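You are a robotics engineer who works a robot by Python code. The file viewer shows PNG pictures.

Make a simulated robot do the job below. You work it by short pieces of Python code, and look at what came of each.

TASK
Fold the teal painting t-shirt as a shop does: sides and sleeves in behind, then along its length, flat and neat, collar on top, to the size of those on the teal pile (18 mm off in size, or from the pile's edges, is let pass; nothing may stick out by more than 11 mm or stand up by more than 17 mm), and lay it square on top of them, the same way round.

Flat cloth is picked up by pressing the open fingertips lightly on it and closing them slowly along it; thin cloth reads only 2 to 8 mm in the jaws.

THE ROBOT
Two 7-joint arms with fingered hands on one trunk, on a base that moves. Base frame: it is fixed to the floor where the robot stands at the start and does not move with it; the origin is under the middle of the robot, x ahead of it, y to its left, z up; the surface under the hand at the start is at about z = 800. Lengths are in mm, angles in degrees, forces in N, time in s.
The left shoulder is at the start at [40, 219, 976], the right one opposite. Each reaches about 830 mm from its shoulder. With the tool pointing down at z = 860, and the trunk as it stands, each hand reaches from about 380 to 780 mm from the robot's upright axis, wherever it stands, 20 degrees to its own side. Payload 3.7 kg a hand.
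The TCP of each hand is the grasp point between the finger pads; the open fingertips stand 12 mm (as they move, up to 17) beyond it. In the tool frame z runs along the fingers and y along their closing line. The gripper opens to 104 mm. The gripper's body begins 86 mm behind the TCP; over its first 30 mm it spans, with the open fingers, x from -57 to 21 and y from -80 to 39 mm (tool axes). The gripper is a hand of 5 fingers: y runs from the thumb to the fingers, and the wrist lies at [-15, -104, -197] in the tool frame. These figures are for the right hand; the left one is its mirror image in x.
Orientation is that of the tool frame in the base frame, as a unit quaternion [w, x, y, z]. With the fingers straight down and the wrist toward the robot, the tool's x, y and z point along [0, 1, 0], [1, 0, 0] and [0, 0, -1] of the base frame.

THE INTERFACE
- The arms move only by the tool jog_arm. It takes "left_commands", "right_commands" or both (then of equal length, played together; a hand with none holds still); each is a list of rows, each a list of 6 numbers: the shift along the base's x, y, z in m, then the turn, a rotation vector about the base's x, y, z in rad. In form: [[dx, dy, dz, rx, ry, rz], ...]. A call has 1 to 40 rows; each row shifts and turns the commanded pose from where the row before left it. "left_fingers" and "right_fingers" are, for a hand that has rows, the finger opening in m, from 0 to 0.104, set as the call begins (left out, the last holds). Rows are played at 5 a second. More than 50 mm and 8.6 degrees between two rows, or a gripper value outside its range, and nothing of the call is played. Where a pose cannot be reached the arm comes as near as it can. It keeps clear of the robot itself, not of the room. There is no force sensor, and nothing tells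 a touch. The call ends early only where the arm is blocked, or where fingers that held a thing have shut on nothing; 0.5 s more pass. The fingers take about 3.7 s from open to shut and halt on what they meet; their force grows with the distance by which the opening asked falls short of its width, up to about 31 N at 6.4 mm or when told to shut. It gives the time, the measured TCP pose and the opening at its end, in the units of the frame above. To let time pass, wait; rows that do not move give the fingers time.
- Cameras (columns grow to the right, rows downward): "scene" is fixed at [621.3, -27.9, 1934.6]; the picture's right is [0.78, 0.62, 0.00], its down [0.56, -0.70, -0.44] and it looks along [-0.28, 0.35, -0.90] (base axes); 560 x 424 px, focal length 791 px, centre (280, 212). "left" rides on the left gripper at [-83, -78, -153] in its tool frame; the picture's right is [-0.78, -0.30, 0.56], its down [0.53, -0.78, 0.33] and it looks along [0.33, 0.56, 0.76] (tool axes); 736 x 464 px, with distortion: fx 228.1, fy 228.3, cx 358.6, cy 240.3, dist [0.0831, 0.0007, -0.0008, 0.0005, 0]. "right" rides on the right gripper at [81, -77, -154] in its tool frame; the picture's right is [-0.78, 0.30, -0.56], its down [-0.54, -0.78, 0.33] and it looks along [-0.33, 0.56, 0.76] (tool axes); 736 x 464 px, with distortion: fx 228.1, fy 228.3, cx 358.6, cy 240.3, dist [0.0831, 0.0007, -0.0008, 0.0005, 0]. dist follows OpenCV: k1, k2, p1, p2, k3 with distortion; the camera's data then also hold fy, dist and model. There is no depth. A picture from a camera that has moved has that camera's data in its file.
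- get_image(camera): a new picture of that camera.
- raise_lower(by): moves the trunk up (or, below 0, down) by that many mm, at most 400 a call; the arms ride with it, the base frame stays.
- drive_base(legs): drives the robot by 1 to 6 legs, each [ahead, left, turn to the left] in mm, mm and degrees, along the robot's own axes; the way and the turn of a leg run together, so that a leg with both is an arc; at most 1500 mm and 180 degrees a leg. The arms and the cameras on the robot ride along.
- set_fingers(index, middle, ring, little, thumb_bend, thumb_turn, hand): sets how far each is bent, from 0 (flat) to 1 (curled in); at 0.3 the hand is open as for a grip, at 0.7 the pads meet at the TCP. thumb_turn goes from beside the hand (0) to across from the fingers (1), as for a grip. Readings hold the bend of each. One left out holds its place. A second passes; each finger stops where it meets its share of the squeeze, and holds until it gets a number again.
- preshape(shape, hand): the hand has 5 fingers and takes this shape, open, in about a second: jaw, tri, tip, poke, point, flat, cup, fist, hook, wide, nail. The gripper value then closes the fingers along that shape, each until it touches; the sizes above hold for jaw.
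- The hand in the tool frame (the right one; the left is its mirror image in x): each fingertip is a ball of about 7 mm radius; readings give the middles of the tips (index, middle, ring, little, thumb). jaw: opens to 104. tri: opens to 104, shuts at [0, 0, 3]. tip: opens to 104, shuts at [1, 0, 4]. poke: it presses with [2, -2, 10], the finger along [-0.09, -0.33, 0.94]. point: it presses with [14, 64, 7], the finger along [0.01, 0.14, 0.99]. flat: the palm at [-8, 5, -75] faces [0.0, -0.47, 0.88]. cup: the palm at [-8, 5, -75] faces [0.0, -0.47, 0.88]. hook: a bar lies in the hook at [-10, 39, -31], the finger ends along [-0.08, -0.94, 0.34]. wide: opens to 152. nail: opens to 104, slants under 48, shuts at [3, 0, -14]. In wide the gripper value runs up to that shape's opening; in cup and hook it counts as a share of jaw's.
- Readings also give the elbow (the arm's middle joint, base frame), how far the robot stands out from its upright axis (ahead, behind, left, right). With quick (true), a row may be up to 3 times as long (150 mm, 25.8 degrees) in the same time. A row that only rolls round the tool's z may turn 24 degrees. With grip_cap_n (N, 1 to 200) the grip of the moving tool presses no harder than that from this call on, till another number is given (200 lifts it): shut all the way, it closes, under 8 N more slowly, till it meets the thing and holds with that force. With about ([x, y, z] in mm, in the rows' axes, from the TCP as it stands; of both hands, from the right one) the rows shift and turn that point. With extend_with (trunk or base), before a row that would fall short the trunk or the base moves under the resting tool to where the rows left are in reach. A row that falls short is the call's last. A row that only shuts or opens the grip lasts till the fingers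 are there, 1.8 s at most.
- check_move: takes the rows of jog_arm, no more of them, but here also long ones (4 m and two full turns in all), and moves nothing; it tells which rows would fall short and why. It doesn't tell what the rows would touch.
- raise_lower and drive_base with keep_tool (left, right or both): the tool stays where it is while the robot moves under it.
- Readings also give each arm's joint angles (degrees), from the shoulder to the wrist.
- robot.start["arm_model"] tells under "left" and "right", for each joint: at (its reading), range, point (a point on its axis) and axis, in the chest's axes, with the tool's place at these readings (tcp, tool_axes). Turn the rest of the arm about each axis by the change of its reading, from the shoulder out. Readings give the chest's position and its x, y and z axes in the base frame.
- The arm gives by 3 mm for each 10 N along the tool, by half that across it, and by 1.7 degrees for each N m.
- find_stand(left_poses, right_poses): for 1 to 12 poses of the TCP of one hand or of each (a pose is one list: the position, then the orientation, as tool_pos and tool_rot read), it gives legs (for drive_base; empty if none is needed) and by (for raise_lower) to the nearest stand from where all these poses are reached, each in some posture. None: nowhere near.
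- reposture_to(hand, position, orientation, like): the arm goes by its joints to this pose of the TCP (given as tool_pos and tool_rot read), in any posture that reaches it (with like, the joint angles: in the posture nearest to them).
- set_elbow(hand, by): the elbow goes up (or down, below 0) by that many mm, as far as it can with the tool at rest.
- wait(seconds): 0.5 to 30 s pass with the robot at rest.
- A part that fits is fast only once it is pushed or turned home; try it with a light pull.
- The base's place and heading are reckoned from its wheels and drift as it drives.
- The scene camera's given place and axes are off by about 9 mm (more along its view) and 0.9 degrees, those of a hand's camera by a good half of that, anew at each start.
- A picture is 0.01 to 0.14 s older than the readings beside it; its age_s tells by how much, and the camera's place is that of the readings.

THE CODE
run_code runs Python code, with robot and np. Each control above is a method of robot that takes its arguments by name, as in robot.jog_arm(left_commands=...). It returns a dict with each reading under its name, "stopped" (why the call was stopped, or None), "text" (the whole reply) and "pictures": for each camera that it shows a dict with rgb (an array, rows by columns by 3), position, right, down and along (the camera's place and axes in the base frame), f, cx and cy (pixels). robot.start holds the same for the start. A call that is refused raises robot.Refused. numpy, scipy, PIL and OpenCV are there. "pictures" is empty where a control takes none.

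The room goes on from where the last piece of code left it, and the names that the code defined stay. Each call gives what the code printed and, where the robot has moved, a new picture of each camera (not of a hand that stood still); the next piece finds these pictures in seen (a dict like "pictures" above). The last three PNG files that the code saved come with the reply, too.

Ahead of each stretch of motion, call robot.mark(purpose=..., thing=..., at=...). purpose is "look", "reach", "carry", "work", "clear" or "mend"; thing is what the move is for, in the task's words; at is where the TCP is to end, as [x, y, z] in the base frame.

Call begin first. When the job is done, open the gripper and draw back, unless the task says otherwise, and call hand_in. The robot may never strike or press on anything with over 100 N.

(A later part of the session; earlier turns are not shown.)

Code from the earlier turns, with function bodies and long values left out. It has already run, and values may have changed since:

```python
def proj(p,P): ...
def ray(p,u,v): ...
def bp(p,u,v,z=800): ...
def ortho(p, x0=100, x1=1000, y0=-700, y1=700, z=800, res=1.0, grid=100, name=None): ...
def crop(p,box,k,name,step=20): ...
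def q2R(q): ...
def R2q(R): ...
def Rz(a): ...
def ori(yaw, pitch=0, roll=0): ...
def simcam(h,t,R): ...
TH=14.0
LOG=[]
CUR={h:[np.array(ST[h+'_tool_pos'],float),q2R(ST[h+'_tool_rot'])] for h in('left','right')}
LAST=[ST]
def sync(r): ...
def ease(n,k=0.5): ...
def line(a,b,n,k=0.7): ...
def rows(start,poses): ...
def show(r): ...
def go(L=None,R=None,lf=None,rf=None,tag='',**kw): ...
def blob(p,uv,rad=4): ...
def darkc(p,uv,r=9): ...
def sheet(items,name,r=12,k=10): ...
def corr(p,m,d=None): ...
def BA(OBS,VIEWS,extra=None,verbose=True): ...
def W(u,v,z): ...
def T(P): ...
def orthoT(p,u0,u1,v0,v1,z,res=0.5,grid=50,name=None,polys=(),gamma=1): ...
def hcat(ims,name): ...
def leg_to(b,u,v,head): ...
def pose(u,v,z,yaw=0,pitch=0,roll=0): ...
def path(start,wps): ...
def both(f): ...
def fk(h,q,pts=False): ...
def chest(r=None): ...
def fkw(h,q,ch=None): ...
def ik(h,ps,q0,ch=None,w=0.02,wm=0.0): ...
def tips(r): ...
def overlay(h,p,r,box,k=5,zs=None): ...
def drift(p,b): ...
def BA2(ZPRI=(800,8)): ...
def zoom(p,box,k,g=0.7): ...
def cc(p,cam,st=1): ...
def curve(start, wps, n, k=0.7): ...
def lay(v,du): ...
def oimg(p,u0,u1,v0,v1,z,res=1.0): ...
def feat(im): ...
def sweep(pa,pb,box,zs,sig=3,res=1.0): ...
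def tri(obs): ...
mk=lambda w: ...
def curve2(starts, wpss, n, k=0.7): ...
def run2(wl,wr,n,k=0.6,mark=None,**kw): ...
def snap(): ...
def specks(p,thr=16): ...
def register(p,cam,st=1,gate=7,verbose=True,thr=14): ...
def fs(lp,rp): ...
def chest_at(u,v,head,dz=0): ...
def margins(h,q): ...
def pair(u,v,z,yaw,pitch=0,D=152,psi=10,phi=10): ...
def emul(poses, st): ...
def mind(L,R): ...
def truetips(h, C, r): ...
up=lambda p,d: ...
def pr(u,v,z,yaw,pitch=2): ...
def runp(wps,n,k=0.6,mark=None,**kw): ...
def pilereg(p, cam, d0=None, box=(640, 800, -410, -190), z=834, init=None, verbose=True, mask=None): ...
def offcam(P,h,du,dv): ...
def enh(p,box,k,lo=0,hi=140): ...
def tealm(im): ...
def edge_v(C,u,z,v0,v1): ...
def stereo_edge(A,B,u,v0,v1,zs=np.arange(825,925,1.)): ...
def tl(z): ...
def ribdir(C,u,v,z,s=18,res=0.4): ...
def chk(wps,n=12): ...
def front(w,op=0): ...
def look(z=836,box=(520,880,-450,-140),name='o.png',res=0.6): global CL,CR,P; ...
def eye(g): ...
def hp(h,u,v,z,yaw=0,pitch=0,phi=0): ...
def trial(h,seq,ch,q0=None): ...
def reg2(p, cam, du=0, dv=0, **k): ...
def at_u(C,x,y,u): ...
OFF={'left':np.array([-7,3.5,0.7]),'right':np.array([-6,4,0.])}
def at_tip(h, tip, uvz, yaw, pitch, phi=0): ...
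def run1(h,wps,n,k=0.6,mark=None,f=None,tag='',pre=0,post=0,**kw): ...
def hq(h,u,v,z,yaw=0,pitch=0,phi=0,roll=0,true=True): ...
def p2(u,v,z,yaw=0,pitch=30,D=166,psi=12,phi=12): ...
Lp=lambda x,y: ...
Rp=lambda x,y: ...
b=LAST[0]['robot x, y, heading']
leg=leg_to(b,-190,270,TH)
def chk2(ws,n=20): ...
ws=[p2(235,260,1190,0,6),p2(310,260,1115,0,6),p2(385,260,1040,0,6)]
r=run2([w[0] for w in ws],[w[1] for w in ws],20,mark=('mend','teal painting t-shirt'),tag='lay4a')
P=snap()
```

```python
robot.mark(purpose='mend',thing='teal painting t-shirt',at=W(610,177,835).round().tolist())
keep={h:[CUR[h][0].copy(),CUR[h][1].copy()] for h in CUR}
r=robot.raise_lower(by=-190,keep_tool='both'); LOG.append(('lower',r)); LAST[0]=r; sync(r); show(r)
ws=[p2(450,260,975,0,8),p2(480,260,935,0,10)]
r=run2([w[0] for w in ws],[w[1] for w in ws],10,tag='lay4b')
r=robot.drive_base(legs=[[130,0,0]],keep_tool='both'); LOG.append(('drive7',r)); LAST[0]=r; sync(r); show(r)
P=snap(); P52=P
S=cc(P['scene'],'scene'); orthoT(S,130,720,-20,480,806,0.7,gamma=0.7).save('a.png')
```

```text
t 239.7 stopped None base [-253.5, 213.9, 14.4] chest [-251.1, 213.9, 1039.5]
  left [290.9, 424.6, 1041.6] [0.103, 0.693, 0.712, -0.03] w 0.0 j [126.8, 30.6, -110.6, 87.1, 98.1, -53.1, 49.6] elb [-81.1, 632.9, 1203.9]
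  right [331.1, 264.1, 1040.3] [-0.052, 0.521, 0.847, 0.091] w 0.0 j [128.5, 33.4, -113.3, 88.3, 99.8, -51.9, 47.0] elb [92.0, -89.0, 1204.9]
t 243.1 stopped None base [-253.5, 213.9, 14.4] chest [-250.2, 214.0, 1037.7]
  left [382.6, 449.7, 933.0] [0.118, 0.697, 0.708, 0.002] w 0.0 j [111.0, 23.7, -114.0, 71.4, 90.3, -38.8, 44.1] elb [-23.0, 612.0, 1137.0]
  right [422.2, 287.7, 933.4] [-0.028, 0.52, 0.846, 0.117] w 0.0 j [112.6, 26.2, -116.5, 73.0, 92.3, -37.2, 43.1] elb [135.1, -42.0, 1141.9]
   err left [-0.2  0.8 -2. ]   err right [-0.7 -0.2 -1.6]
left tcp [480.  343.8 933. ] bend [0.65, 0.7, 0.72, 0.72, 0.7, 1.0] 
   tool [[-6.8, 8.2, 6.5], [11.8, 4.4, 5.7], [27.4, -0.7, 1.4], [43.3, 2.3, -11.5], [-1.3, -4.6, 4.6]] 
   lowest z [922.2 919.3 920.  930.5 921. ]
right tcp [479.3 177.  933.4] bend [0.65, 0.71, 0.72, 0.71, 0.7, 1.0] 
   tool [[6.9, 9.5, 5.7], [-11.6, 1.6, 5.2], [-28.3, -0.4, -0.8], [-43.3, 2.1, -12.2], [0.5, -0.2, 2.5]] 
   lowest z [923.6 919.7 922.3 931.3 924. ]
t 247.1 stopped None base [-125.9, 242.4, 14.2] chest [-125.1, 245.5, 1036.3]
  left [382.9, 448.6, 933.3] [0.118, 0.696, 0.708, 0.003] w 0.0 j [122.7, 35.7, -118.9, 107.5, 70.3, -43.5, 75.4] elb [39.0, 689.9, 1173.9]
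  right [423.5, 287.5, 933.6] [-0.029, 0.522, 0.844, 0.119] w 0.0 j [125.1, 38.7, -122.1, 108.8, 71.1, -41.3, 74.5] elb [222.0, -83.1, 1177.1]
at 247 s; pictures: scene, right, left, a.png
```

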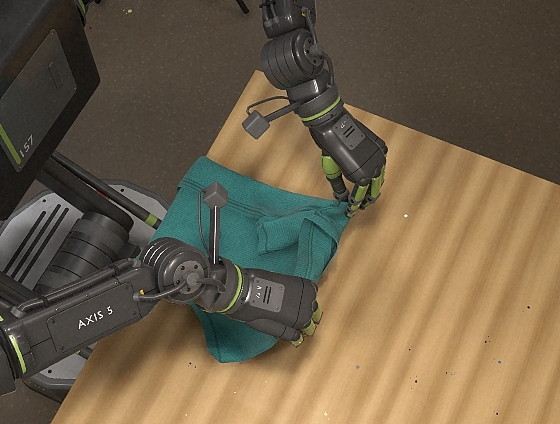

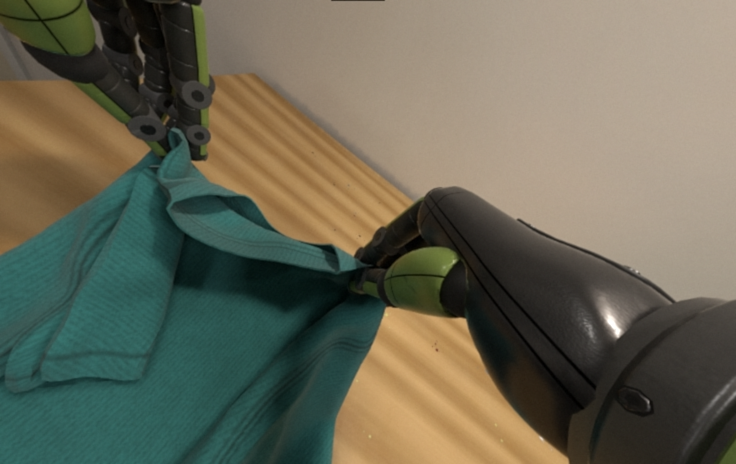

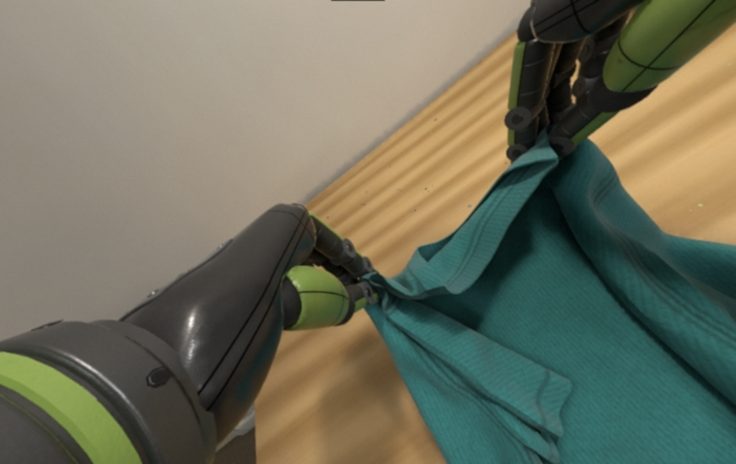

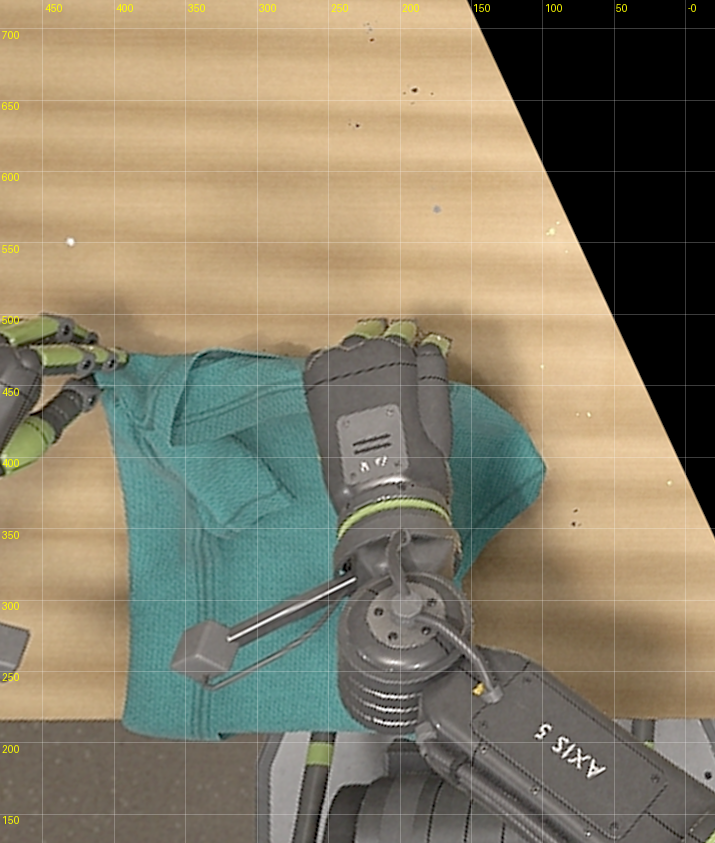

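```python
print(T(CUR['left'][0]),T(CUR['right'][0]))
ws=[p2(540,260,880,0,0),p2(600,260,842,0,-12)]
r=run2([w[0] for w in ws],[w[1] for w in ws],14,mark=('mend','teal painting t-shirt'),tag='lay4c')
P=snap(); P53=P
S=cc(P['scene'],'scene'); orthoT(S,130,720,-20,480,806,0.7,gamma=0.7).save('a.png')
```

```text
[480.05239596 342.64276898 933.3       ] [480.47278506 176.50609852 933.6       ]
t 250.6 stopped None base [-125.9, 242.4, 14.2] chest [-124.0, 245.8, 1037.0]
  left [499.3, 477.5, 841.6] [0.018, 0.677, 0.718, -0.16] w 0.0 j [97.3, 14.0, -106.4, 45.9, 109.2, -56.5, 22.5] elb [144.0, 600.0, 1072.1]
  right [539.3, 317.5, 842.3] [-0.159, 0.532, 0.831, -0.02] w 0.0 j [98.9, 16.9, -109.9, 48.4, 112.3, -54.8, 21.5] elb [281.0, 45.9, 1079.0]
   err left [ 0.1 -0.5 -0.4]   err right [-0.1  0.6  0.3]
left tcp [600.  342.5 841.6] bend [0.65, 0.7, 0.72, 0.72, 0.7, 1.0] 
   tool [[-6.8, 8.2, 6.5], [11.8, 4.4, 5.7], [27.4, -0.7, 1.4], [43.3, 2.3, -11.5], [0.3, -5.1, 3.1]] 
   lowest z [828.4 825.4 826.8 834.5 832.6]
right tcp [600.1 177.6 842.3] bend [0.64, 0.71, 0.72, 0.71, 0.7, 1.0] 
   tool [[7.3, 9.8, 6.5], [-11.3, 2.3, 6.1], [-28.3, -0.4, -0.8], [-43.3, 2.1, -12.2], [1.1, 1.5, 3.8]] 
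   lowest z [828.9 826.3 829.3 835.9 831.7]
at 252 s; pictures: scene, right, left, a.png
```

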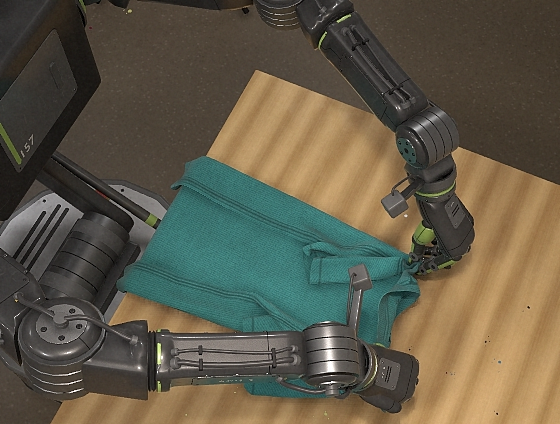

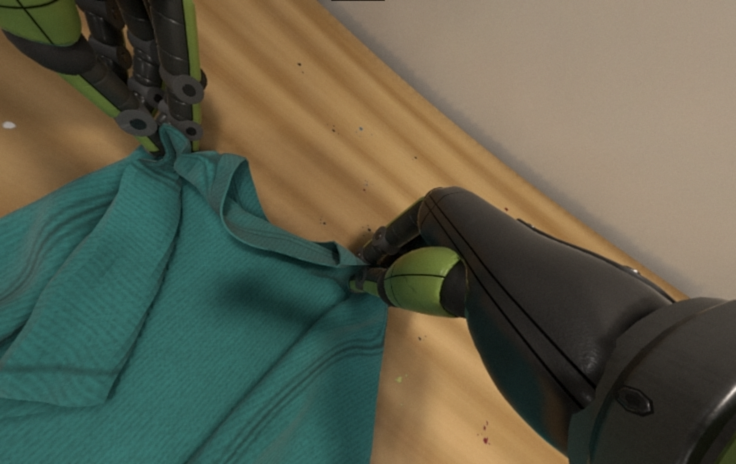

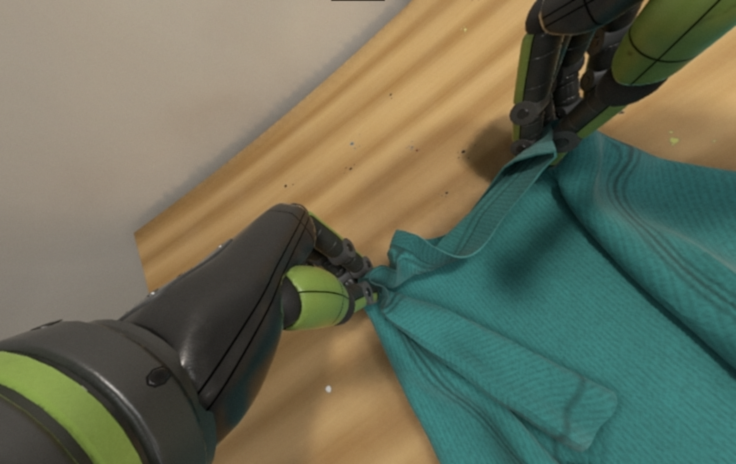

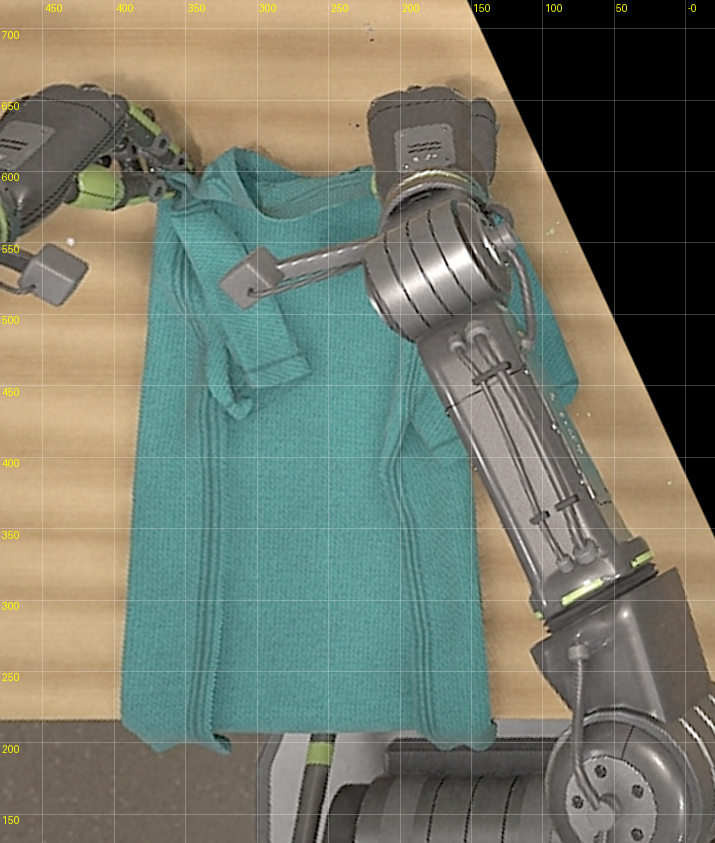

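```python
a=p2(622,260,834,0,-14,D=171)
r=run2([a[0]],[a[1]],5,mark=('mend','teal painting t-shirt'),tag='lay4d')
w=[p2(640,260,830,0,-6,D=171),p2(672,260,832,0,6,D=171),p2(690,260,870,0,8,D=175)]
L,R=curve2([CUR['left'],CUR['right']],[[p[0] for p in w],[p[1] for p in w]],14,0.6)
L=[tuple(CUR['left'])]*4+L; R=[tuple(CUR['right'])]*4+R
c=robot.check_move(left_commands=rows(CUR['left'],L),right_commands=rows(CUR['right'],R)); print(c['text'][:300])
if 'every row' in c['text']:
    robot.mark(purpose='clear',thing='teal painting t-shirt',at=R[-1][0].round().tolist())
    r=go(L,R,lf=40,rf=40,tag='rel4'); tips(r)
P=snap(); P54=P
S=cc(P['scene'],'scene'); orthoT(S,130,720,-20,480,806,0.7,gamma=0.7).save('a.png')
```

```text
t 253.9 stopped None base [-125.9, 242.4, 14.2] chest [-123.9, 246.0, 1037.0]
  left [519.8, 485.8, 833.3] [0.012, 0.675, 0.717, -0.174] w 0.0 j [93.0, 5.2, -102.3, 25.0, 112.4, -62.2, 10.3] elb [163.0, 554.9, 1050.2]
  right [561.6, 320.0, 834.3] [-0.171, 0.533, 0.828, -0.034] w 0.0 j [94.1, 8.3, -105.8, 27.5, 115.8, -61.7, 9.8] elb [279.1, 95.1, 1054.8]
   err left [-0.1  0.1 -0.7]   err right [0.3 0.2 0.3]
left tcp [621.9 345.6 833.3] bend [0.65, 0.7, 0.72, 0.72, 0.7, 1.0] 
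   tool [[-6.8, 8.2, 6.5], [11.8, 4.4, 5.7], [27.4, -0.7, 1.4], [43.3, 2.3, -11.5], [0.3, -5.1, 3.1]] 
   lowest z [820.  816.9 818.2 825.6 824.5]
right tcp [622.3 174.6 834.3] bend [0.64, 0.71, 0.72, 0.71, 0.7, 1.0] 
   tool [[7.3, 9.8, 6.5], [-11.3, 2.3, 6.1], [-28.3, -0.4, -0.8], [-43.3, 2.1, -12.2], [1.1, 1.5, 3.8]] 
   lowest z [820.7 818.2 821.2 827.6 823.6]
every row is in reach
left fingertips at the last pose, as now bent (base frame): [[594.0, 497.0, 866.0], [590.0, 514.0, 864.0], [585.0, 531.0, 864.0], [585.0, 549.0, 874.0], [581.0, 503.0, 865.0]]
right fingertips at the last pose, as now bent (base frame): [[633.0, 346.0, 867.0], [635.0, 326.0, 86
t 259.6 stopped None base [-125.9, 242.4, 14.2] chest [-123.4, 246.0, 1035.6]
  left [585.1, 503.9, 869.8] [0.111, 0.696, 0.709, -0.015] w 41.4 j [95.0, 7.8, -105.1, 30.7, 107.4, -41.1, 11.0] elb [158.1, 569.0, 1059.1]
  right [627.0, 334.6, 869.5] [-0.04, 0.518, 0.848, 0.103] w 38.8 j [96.0, 11.2, -107.6, 33.9, 109.6, -40.1, 10.4] elb [280.0, 77.8, 1063.0]
   err left [-0.3 -0.2 -0.2]   err right [-0.8  0.3 -0.5]
left tcp [689.6 347.4 869.8] bend [0.55, 0.54, 0.55, 0.54, 0.53, 1.0] 
   tool [[-6.3, 26.5, 3.5], [11.0, 27.4, 3.4], [27.8, 26.2, 0.2], [43.0, 29.8, -12.6], [0.6, -27.7, 2.4]] 
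   lowest z [864.  861.2 861.1 871.4 856.7]
right tcp [689.3 173.  869.5] bend [0.54, 0.55, 0.55, 0.54, 0.56, 1.0] 
   tool [[6.3, 28.1, 5.1], [-11.0, 26.4, 3.9], [-27.4, 26.9, -0.3], [-43.0, 31.0, -11.9], [-0.3, -27.6, 2.4]] 
   lowest z [862.4 860.3 861.6 870.7 856.4]
at 260 s; pictures: scene, right, left, a.png
```

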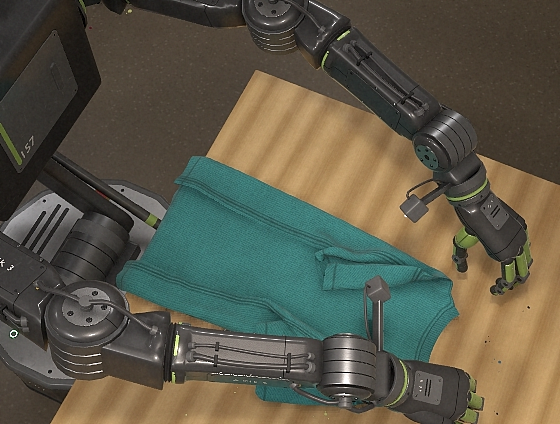

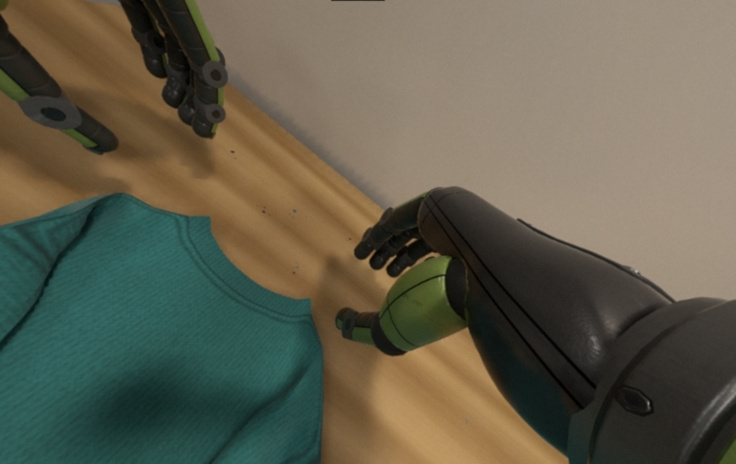

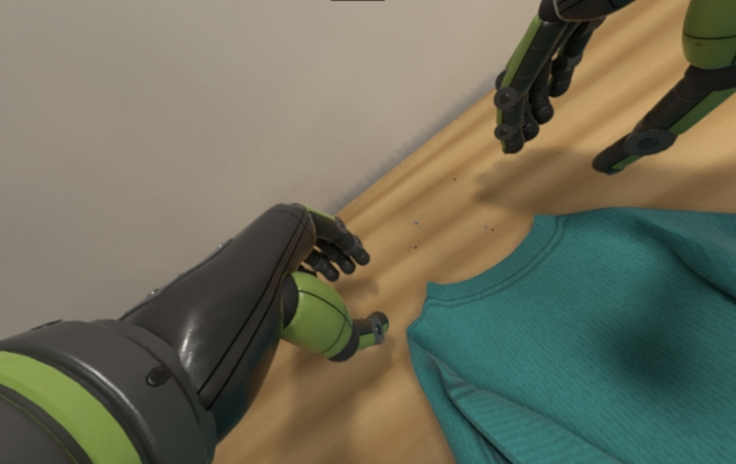

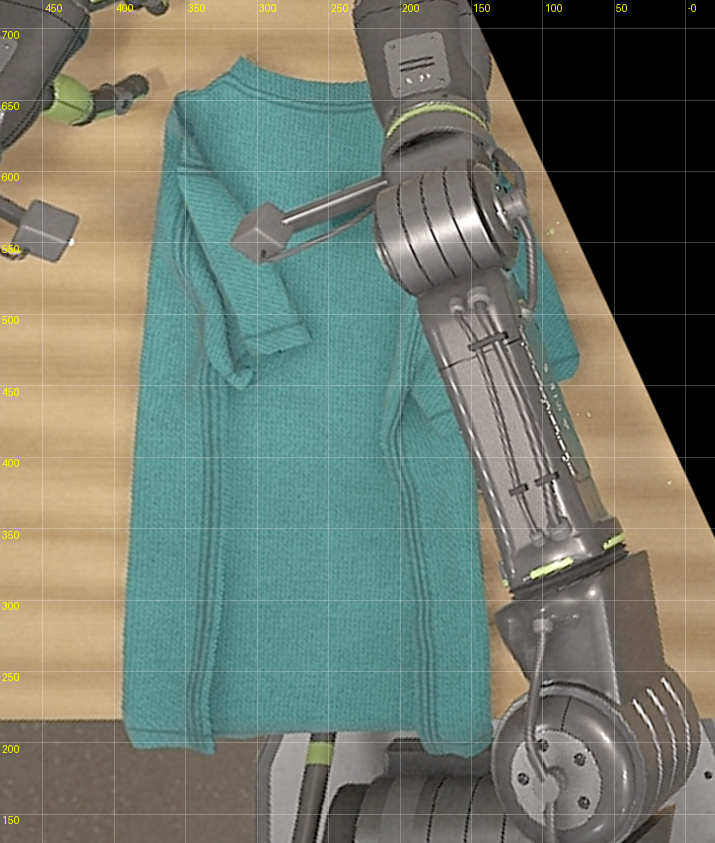

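```python
wl=[hp('left',600,345,935,-12,-4,10),hp('left',500,330,940,-12,-10,9)]; wr=[hp('right',590,140,935,12,-4,10),hp('right',470,90,940,12,-10,9)]
r=run2(wl,wr,14,mark=('mend','sleeves of the teal painting t-shirt'),tag='oversleeves')
P=snap(); P55=P
CL=reg2(P['left'],'left',0,0,gate=12); CR=reg2(P['right'],'right',0,0,gate=12,thr=10)
hcat([orthoT(CL,280,720,30,420,808,0.6,gamma=0.7),orthoT(CR,280,720,30,420,808,0.6,gamma=0.7)],'a.png')
S=cc(P['scene'],'scene'); orthoT(S,130,720,-20,480,806,0.7,gamma=0.7).save('b.png')
```

```text
t 263.6 stopped None base [-125.9, 242.4, 14.2] chest [-124.6, 245.0, 1036.5]
  left [404.9, 441.3, 939.6] [-0.005, 0.685, 0.719, -0.116] w 41.4 j [119.0, 24.3, -114.3, 82.0, 105.0, -57.6, 46.3] elb [84.9, 642.3, 1174.0]
  right [433.9, 200.5, 939.8] [-0.112, 0.531, 0.839, -0.034] w 38.8 j [124.3, 43.5, -118.7, 93.7, 105.1, -58.3, 37.5] elb [215.0, -106.1, 1166.0]
   err left [-0.4  0.1 -0.4]   err right [-0.4 -0.5 -0.2]
left tcp [499.6 330.2 939.6] bend [0.55, 0.54, 0.55, 0.54, 0.53, 1.0] 
   tool [[-6.3, 26.5, 3.5], [11.0, 27.4, 3.4], [27.8, 26.2, 0.2], [43.0, 29.8, -12.6], [0.6, -27.7, 2.4]] 
   lowest z [925.5 922.9 923.6 933.2 935. ]
right tcp [469.5  89.6 939.8] bend [0.54, 0.55, 0.55, 0.54, 0.56, 1.0] 
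   tool [[6.3, 28.1, 5.1], [-11.0, 26.4, 3.9], [-27.4, 26.9, -0.3], [-43.0, 31.0, -11.9], [-0.3, -27.6, 2.4]] 
   lowest z [923.8 922.7 924.2 932.4 935.3]
left 6 d(uvz) [-1.7  3.2  0.6] rot [ 0.07 -0.03 -0.09] rms 0.22
right 8 d(uvz) [-1.9  3.5 -0.5] rot [ 0.13 -0.06  0.11] rms 0.16
at 264 s; pictures: scene, right, left, a.png, b.png
```

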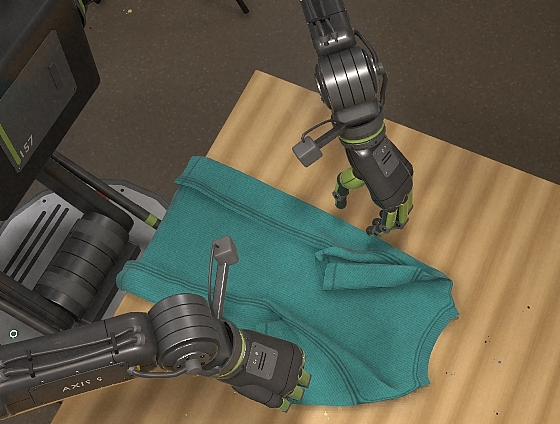

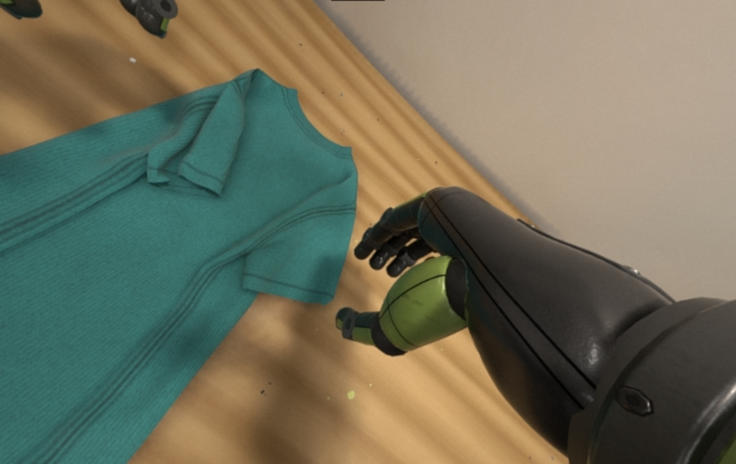

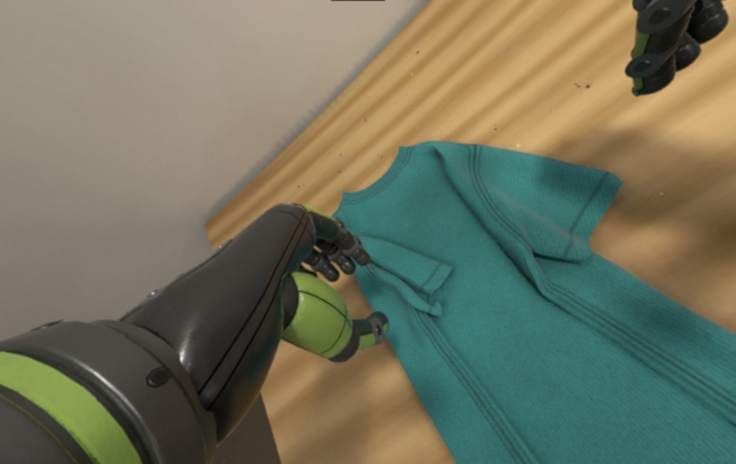

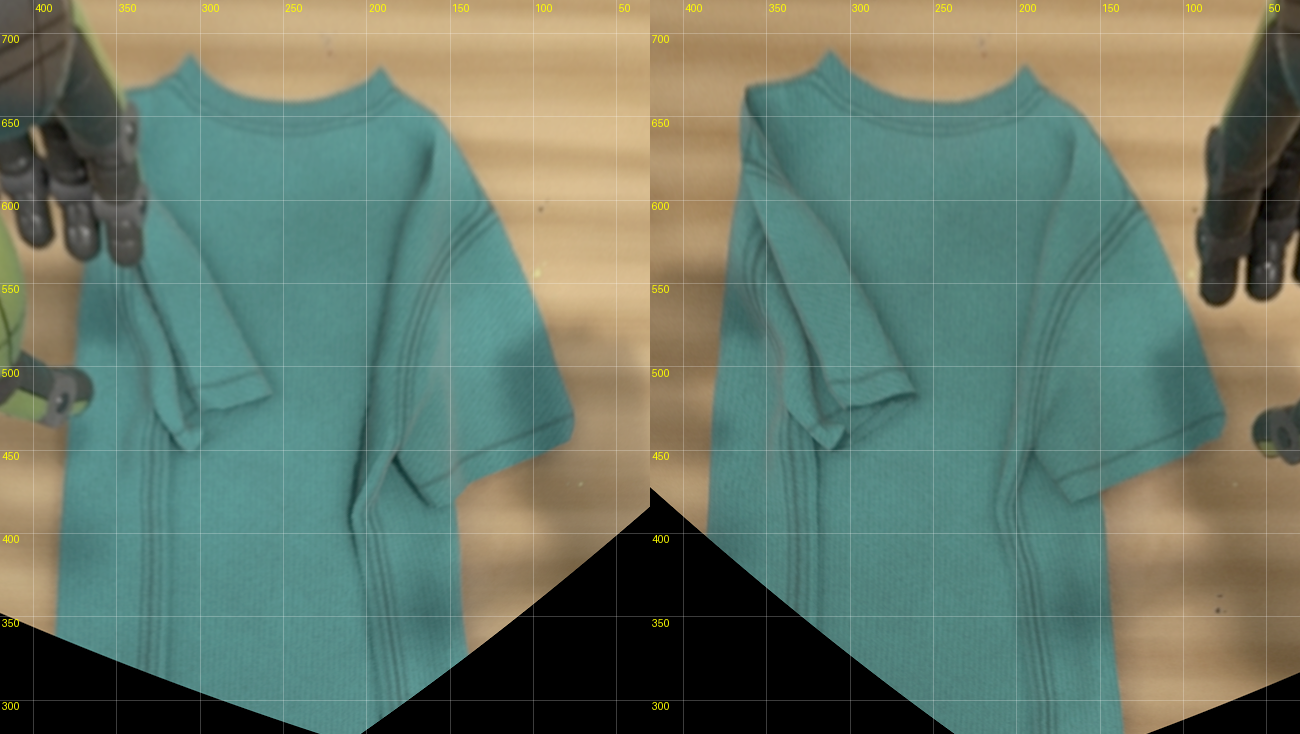

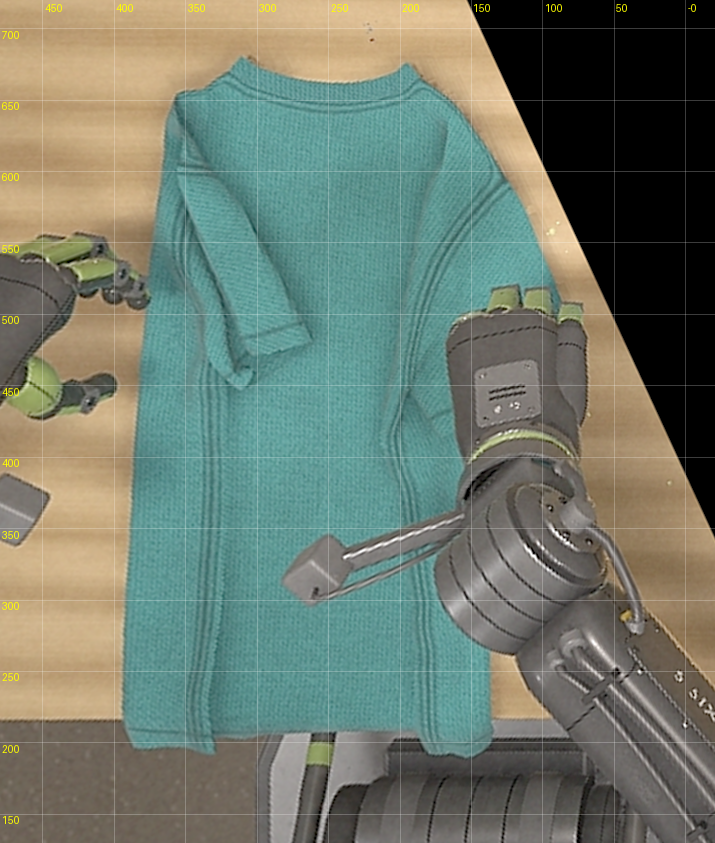

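```python
for i in (5,11,32): print(i); tips(LOG[i][1])
CL['_raw']=P['left']; CR['_raw']=P['right']
for h,C in(('left',CL),('right',CR)): print(h,T(truetips(h,C,LAST[0])[0])-T(np.array(LAST[0][h+'_tool_pos'])))
OFF['left']=np.array([-3,1.5,0.]); OFF['right']=np.array([-3,2,0.])
r=run1('left',[hq('left',380,348,890,-4,-2,6),hq('left',308,350,826,0,1,5)],14,mark=('mend','left side of the teal painting t-shirt'),f=104,tag='aboveLflap')
P=snap(); P56=P
```

```text
5
left tcp [642.7 415.4 814.7] bend [0.51, 0.51, 0.5, 0.51, 0.51, 1.0] 
   tool [[-6.3, 31.2, 4.7], [11.1, 32.7, 3.4], [27.1, 33.2, 0.8], [42.5, 34.2, -11.6], [0.1, -34.0, 2.9]] 
   lowest z [803.6 804.9 807.4 819.8 804.2]
right tcp [642.7  -5.9 816.1] bend [0.5, 0.51, 0.5, 0.5, 0.5, 1.0] 
   tool [[6.4, 32.1, 4.5], [-11.1, 32.2, 3.6], [-27.1, 32.3, -0.3], [-42.5, 35.5, -12.5], [0.2, -32.6, 2.5]] 
   lowest z [805.2 806.  809.9 822.2 806. ]
11
left tcp [505.2 406.7 814.4] bend [0.53, 0.53, 0.53, 0.53, 0.54, 1.0] 
   tool [[-6.2, 28.4, 3.8], [11.3, 29.1, 4.3], [28.1, 28.7, 1.6], [42.7, 31.6, -12.7], [0.4, -29.7, 1.9]] 
   lowest z [804.  803.5 806.2 820.5 805.1]
right tcp [507.6 -12.3 816.1] bend [0.53, 0.53, 0.53, 0.53, 0.53, 1.0] 
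   tool [[5.4, 29.0, 3.9], [-11.5, 29.4, 4.0], [-26.9, 29.1, 0.6], [-43.2, 31.3, -12.4], [0.0, -29.9, 2.7]] 
   lowest z [805.6 805.6 809.  822.1 805.9]
32
left tcp [646.4 224.1 818.8] bend [0.5, 0.51, 0.5, 0.5, 0.5, 1.0] 
   tool [[-5.4, 33.0, 4.0], [11.1, 32.1, 4.4], [28.2, 32.2, 0.1], [42.7, 35.4, -12.1], [-0.7, -33.9, 2.3]] 
   lowest z [810.  807.1 808.8 818.8 808.3]
right tcp [491.8 202.5 817.7] bend [0.49, 0.5, 0.5, 0.5, 0.5, 1.0] 
   tool [[5.6, 33.1, 4.6], [-10.7, 32.2, 4.4], [-27.1, 33.1, 0.2], [-42.1, 35.0, -11.9], [-0.2, -33.4, 3.3]] 
   lowest z [808.2 805.9 807.7 817.5 806.2]
left [-2.17636717  0.98612016  0.69921122]
right [-2.9533401   1.80319749 -0.48164467]
t 266.7 stopped None base [-125.9, 242.4, 14.2] chest [-125.4, 245.0, 1037.5]
  left [217.1, 413.1, 826.2] [0.037, 0.617, 0.786, -0.022] w 97.7 j [122.8, 28.2, -127.2, 139.1, 53.0, -65.3, 122.4] elb [64.0, 660.0, 1182.8]
  right [434.3, 201.2, 939.6] [-0.112, 0.531, 0.839, -0.034] w 38.8 j [124.1, 43.4, -118.8, 93.5, 105.1, -58.2, 37.5] elb [216.2, -105.0, 1166.1]
   err left [-0.4 -0.3  0.2]   err right [ 0.   0.2 -0.4]
left tcp [310.6 348.3 826.2] bend [0.32, 0.3, 0.3, 0.31, 0.34, 0.97] 
   tool [[-6.2, 56.1, 3.7], [11.3, 58.8, 4.2], [27.6, 59.2, -0.5], [43.3, 57.4, -19.4], [-0.7, -59.2, 1.8]] 
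   lowest z [816.7 814.7 818.  835.5 816.8]
right tcp [470.1  90.2 939.6] bend [0.54, 0.55, 0.55, 0.54, 0.56, 1.0] 
   tool [[6.3, 28.1, 5.1], [-11.0, 26.4, 3.9], [-27.4, 26.9, -0.3], [-43.0, 31.0, -11.9], [-0.3, -27.6, 2.4]] 
   lowest z [923.6 922.5 924.  932.2 935.1]
at 269 s; pictures: scene, left
```

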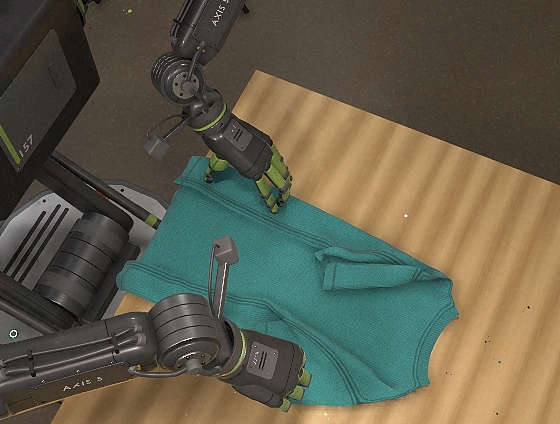

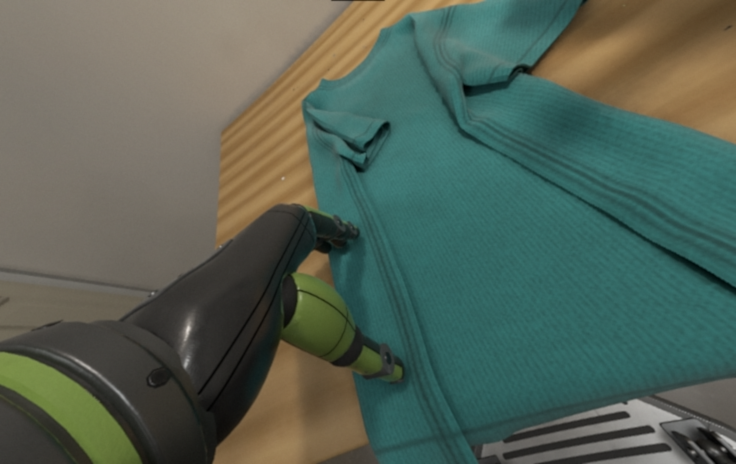

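```python
r=run1('left',[hq('left',308,350,816,0,2,5)],3,mark=('mend','left side of the teal painting t-shirt'),tag='touchLflap')
r=run1('left',[hq('left',308,322,816,1.5,2,5)],6,tag='dragL1')
P=snap(); P57=P
S=cc(P['scene'],'scene'); S6=cc(P56['scene'],'scene')
hcat([orthoT(S6,170,520,110,440,806,0.6,gamma=0.7),orthoT(S,170,520,110,440,806,0.6,gamma=0.7)],'a.png')
enh(P['left'],(260,60,660,464),2.6,0,170).save('b.png')
```

```text
t 272.9 stopped None base [-125.9, 242.4, 14.2] chest [-125.4, 245.0, 1037.5]
  left [217.4, 413.0, 816.1] [0.045, 0.616, 0.787, -0.014] w 97.7 j [120.4, 27.6, -127.8, 139.6, 48.9, -67.3, 125.2] elb [71.8, 659.1, 1173.0]
  right [434.3, 201.3, 939.7] [-0.112, 0.531, 0.839, -0.034] w 38.8 j [124.1, 43.4, -118.8, 93.5, 105.1, -58.2, 37.5] elb [216.2, -105.0, 1166.1]
   err left [-0.1 -0.4  0.1]   err right [ 0.   0.3 -0.3]
left tcp [310.9 348.1 816.1] bend [0.31, 0.3, 0.3, 0.31, 0.34, 0.97] 
   tool [[-6.1, 56.2, 2.9], [11.3, 58.8, 4.2], [27.6, 59.2, -0.5], [43.3, 57.4, -19.4], [-0.7, -59.2, 1.8]] 
   lowest z [808.6 805.9 809.1 826.5 805.4]
right tcp [470.1  90.3 939.7] bend [0.54, 0.55, 0.55, 0.54, 0.56, 1.0] 
   tool [[6.3, 28.1, 5.1], [-11.0, 26.4, 3.9], [-27.4, 26.9, -0.3], [-43.0, 31.0, -11.9], [-0.3, -27.6, 2.4]] 
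   lowest z [923.7 922.6 924.1 932.3 935.2]
t 275.5 stopped None base [-125.9, 242.4, 14.2] chest [-125.2, 244.7, 1037.2]
  left [223.9, 385.8, 816.2] [0.042, 0.605, 0.795, -0.013] w 101.1 j [119.4, 20.8, -124.6, 136.6, 53.0, -69.7, 128.8] elb [93.9, 628.1, 1176.0]
  right [434.4, 201.0, 939.7] [-0.112, 0.531, 0.839, -0.034] w 38.8 j [124.1, 43.4, -118.7, 93.5, 105.1, -58.2, 37.5] elb [216.2, -105.0, 1166.1]
   err left [-0.3 -0.4  0.2]   err right [ 0.1 -0.  -0.3]
left tcp [310.6 320.2 816.2] bend [0.31, 0.3, 0.3, 0.31, 0.32, 0.97] 
   tool [[-6.1, 56.2, 2.9], [11.3, 58.8, 4.2], [27.6, 59.2, -0.5], [43.3, 57.4, -19.4], [0.3, -59.7, 1.1]] 
   lowest z [808.5 805.9 809.2 826.7 806.3]
right tcp [470.1  89.9 939.7] bend [0.54, 0.55, 0.55, 0.54, 0.56, 1.0] 
   tool [[6.3, 28.1, 5.1], [-11.0, 26.4, 3.9], [-27.4, 26.9, -0.3], [-43.0, 31.0, -11.9], [-0.3, -27.6, 2.4]] 
   lowest z [923.7 922.6 924.1 932.3 935.2]
at 276 s; pictures: scene, left, a.png, b.png
```

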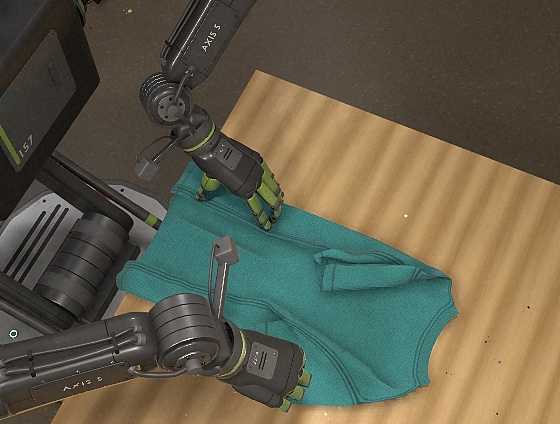

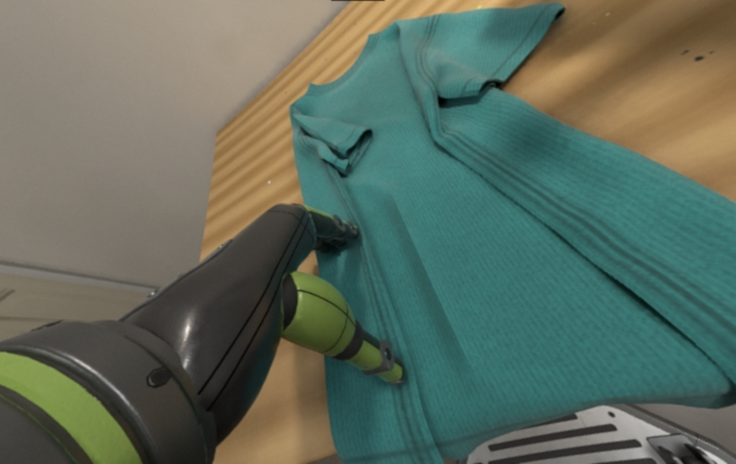

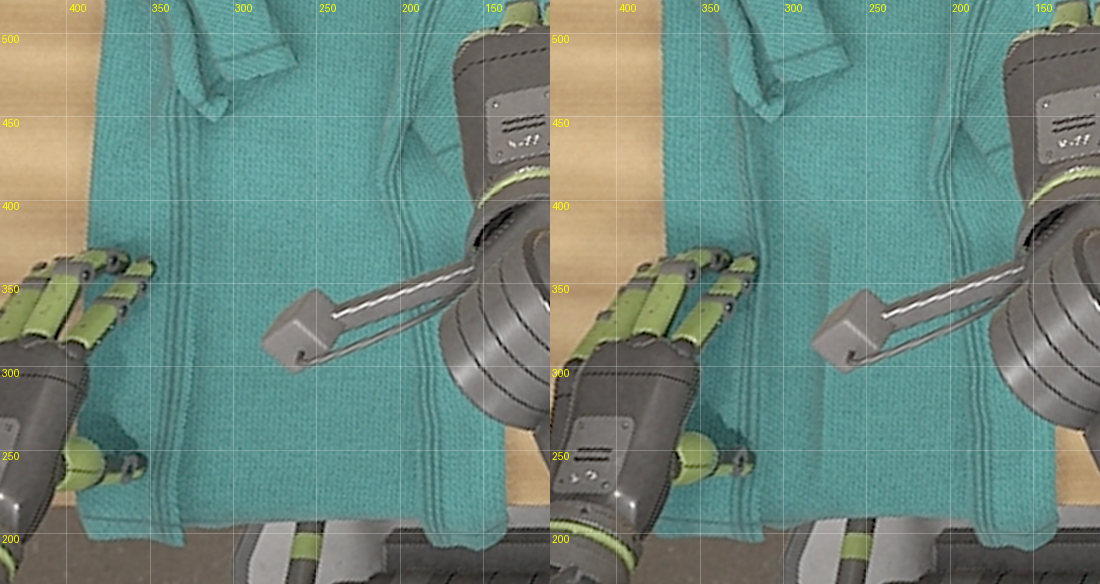

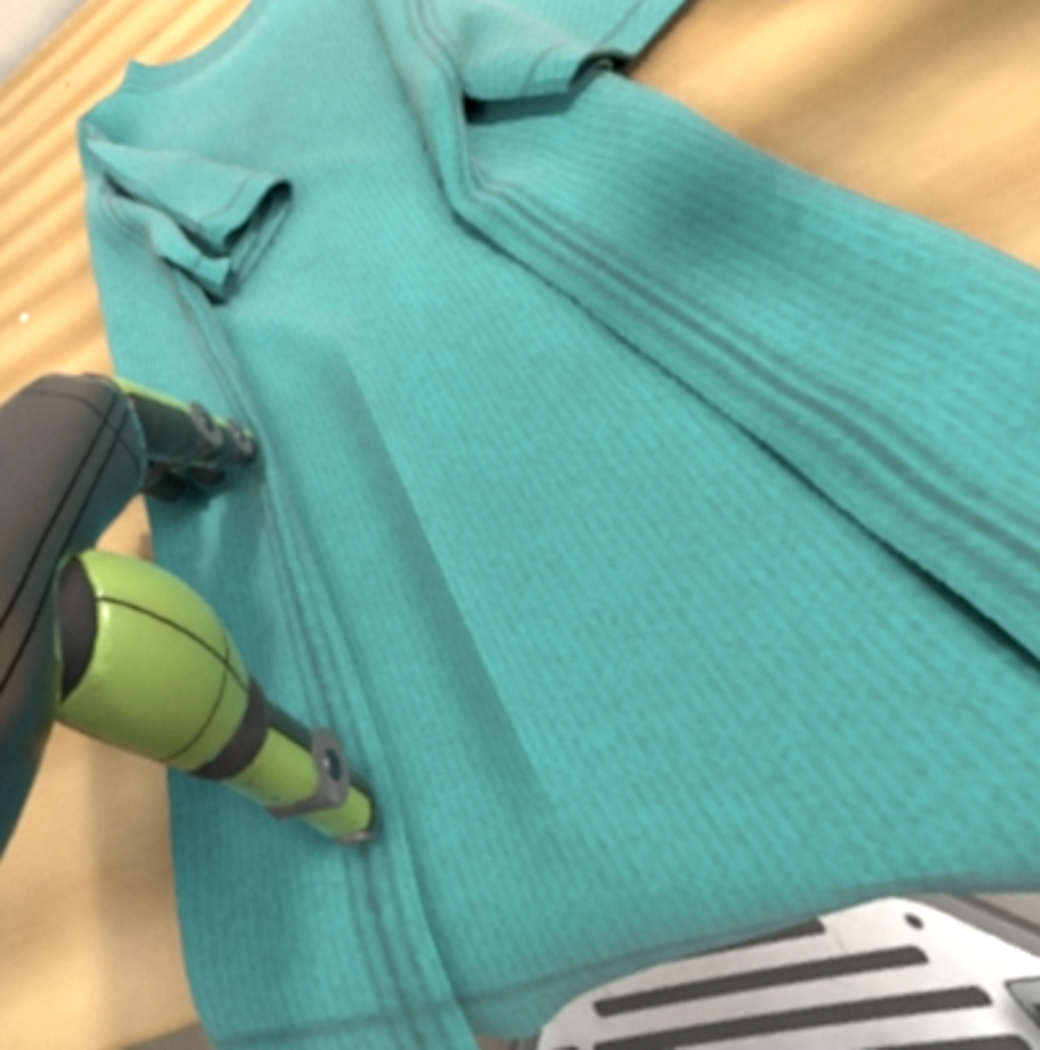

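```python
r=run1('left',[hq('left',308,352,815.5,0,2,5)],6,mark=('mend','left side of the teal painting t-shirt'),tag='dragback')
P=snap(); P58=P
S=cc(P['scene'],'scene')
hcat([orthoT(S6,170,520,110,440,806,0.6,gamma=0.7),orthoT(S,170,520,110,440,806,0.6,gamma=0.7)],'a.png')
ch=chest_at(-140,270,20,62)
ql=trial('left',[(260,330,880,-20,20,5),(165,250,850,-55,48,4),(200,195,822,-55,48,4),(200,310,835,-55,48,4)],ch)
qr=trial('right',[(480,105,900,50,0,8),(480,105,816,55,2,6),(525,250,890,70,2,12),(556,329,825,80,2,15)],ch)
```

```text
t 277.3 stopped None base [-125.9, 242.4, 14.2] chest [-125.7, 244.8, 1036.6]
  left [216.3, 415.2, 815.8] [0.045, 0.613, 0.788, -0.014] w 95.0 j [121.1, 27.6, -128.5, 139.8, 49.0, -67.0, 125.6] elb [71.0, 659.0, 1175.9]
  right [434.3, 201.1, 939.8] [-0.112, 0.531, 0.839, -0.034] w 38.8 j [124.1, 43.4, -118.7, 93.4, 105.2, -58.3, 37.4] elb [216.2, -105.0, 1166.1]
   err left [-0.7 -0.1  0.3]   err right [ 0.   0.1 -0.2]
left tcp [310.3 350.5 815.8] bend [0.31, 0.3, 0.3, 0.31, 0.35, 0.97] 
   tool [[-5.7, 58.4, 1.9], [11.3, 58.8, 4.2], [27.6, 59.2, -0.5], [43.3, 57.4, -19.4], [-0.3, -59.0, 0.7]] 
   lowest z [809.3 805.6 808.8 826.2 806.2]
right tcp [470.   90.1 939.8] bend [0.54, 0.55, 0.55, 0.54, 0.56, 1.0] 
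   tool [[6.3, 28.1, 5.1], [-11.0, 26.4, 3.9], [-27.4, 26.9, -0.3], [-43.0, 31.0, -11.9], [-0.3, -27.6, 2.4]] 
   lowest z [923.8 922.7 924.2 932.4 935.3]
left (260, 330, 880, -20, 20, 5) err 0.0 q [ 120.   18. -121.  129.   28.  -46.  111.] min margin 15.0 elbow [  52.  657. 1183.] wrist [ 116.  417. 1028.]
left (165, 250, 850, -55, 48, 4) err 0.0 q [  78.   32. -111.  133.  -39.  -28.  109.] min margin 11.0 elbow [ 26. 726. 972.] wrist [ 65. 443. 903.]
left (200, 195, 822, -55, 48, 4) err 0.0 q [  74.   19. -109.  121.  -38.  -30.  109.] min margin 23.0 elbow [ 68. 671. 946.] wrist [100. 388. 875.]
left (200, 310, 835, -55, 48, 4) err 0.0 q [ 65.  44. -95. 126. -45.  -7. 111.] min margin 18.0 elbow [-40. 757. 933.] wrist [100. 503. 888.]
right (480, 105, 900, 50, 0, 8) err 0.0 q [ 115.   68. -113.   84.  118.  -58.  -19.] min margin 34.0 elbow [ 192. -150. 1086.] wrist [ 445.   -2. 1093.]
right (480, 105, 816, 55, 2, 6) err 0.0 q [ 104.   69. -114.   84.  121.  -46.  -31.] min margin 33.0 elbow [ 195. -151. 1060.] wrist [ 445.   -6. 1007.]
right (525, 250, 890, 70, 2, 12) err 0.0 q [ 100.   39. -103.   51.  135.  -67.  -43.] min margin 29.0 elbow [ 278.   -8. 1076.] wrist [ 539.  127. 1076.]
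right (556, 329, 825, 80, 2, 15) err 23.6 q [ 88.  12. -99.   8. 140. -80. -64.] min margin 6.0 elbow [ 285.  142. 1023.] wrist [ 572.  202. 1009.]
at 280 s; pictures: scene, left, a.png
```

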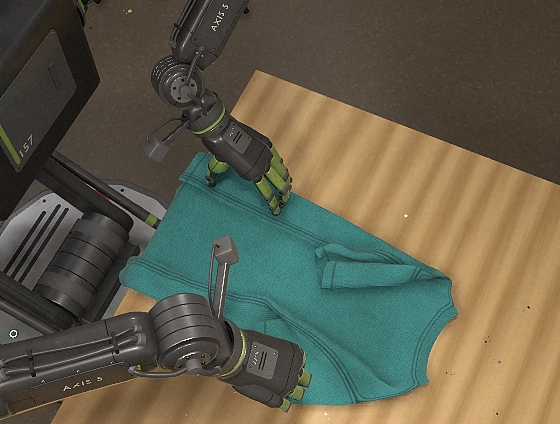

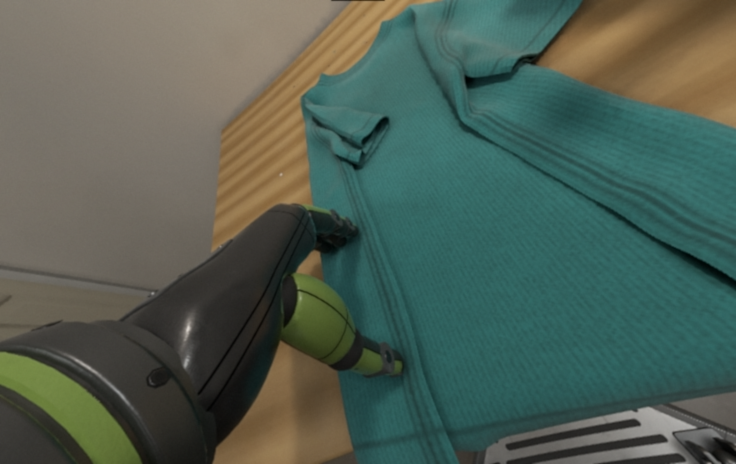

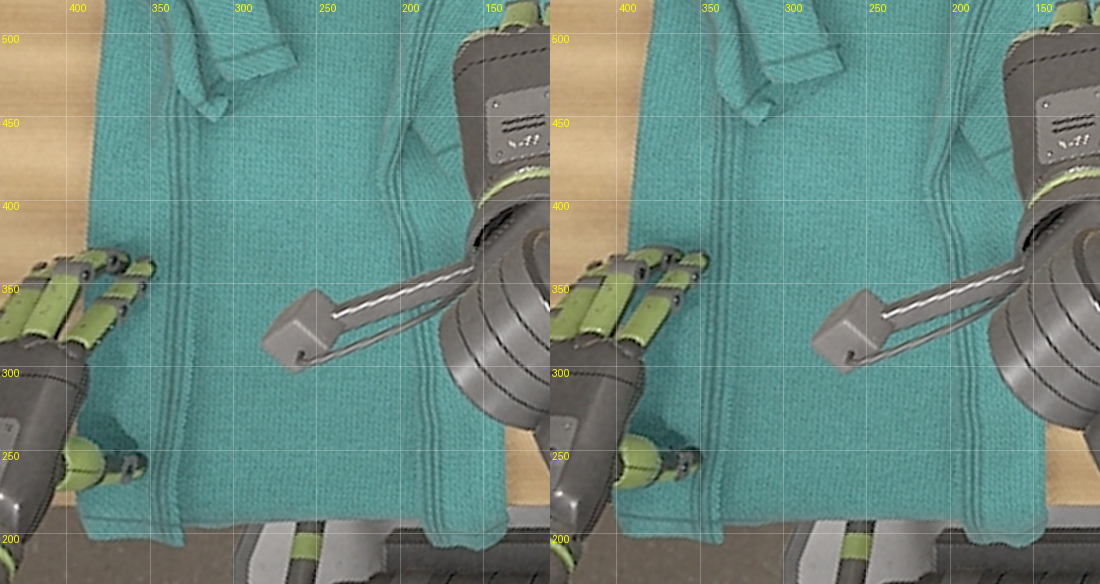

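```python
r=run1('left',[hq('left',312,350,850,0,4,5),hq('left',335,325,900,-35,22,5)],9,mark=('mend','right side of the teal painting t-shirt'),f=44,tag='upL')
b=LAST[0]['robot x, y, heading']
leg=leg_to(b,-125,270,TH+20); print(leg)
r=robot.drive_base(legs=[leg]); LOG.append(('drive8',r)); LAST[0]=r; sync(r); show(r)
print(T(CUR['left'][0]),T(CUR['right'][0]))
r=run2([hq('left',200,340,880,-40,38,4),hq('left',172,250,850,-50,48,4)],[hq('right',470,150,925,42,-4,8),hq('right',478,108,880,52,0,6)],16,rf=44,tag='prehem')
P=snap(); P59=P
CL=reg2(P['left'],'left',-2,3,gate=12); CR=reg2(P['right'],'right',-2,3,gate=12,thr=10)
enh(P['left'],(280,170,640,420),3.2,0,170).save('a.png')
```

```text
Traceback (most recent call last):
  File "code139", line 1, in <module>
    r=run1('left',[hq('left',312,350,850,0,4,5),hq('left',335,325,900,-35,22,5)],9,mark=('mend','right side of the teal painting t-shirt'),f=44,tag='upL')
  File "code113", line 10, in run1
    r=go(L=Cc,lf=f,tag=tag,**kw) if h=='left' else go(R=Cc,rf=f,tag=tag,**kw)
      ~~^^^^^^^^^^^^^^^^^^^^^^^^
  File "code5", line 32, in go
    r=robot.jog_arm(**kw)
Refused: row 5 steps farther than a row can; nothing moved
at 283 s; pictures: scene
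```

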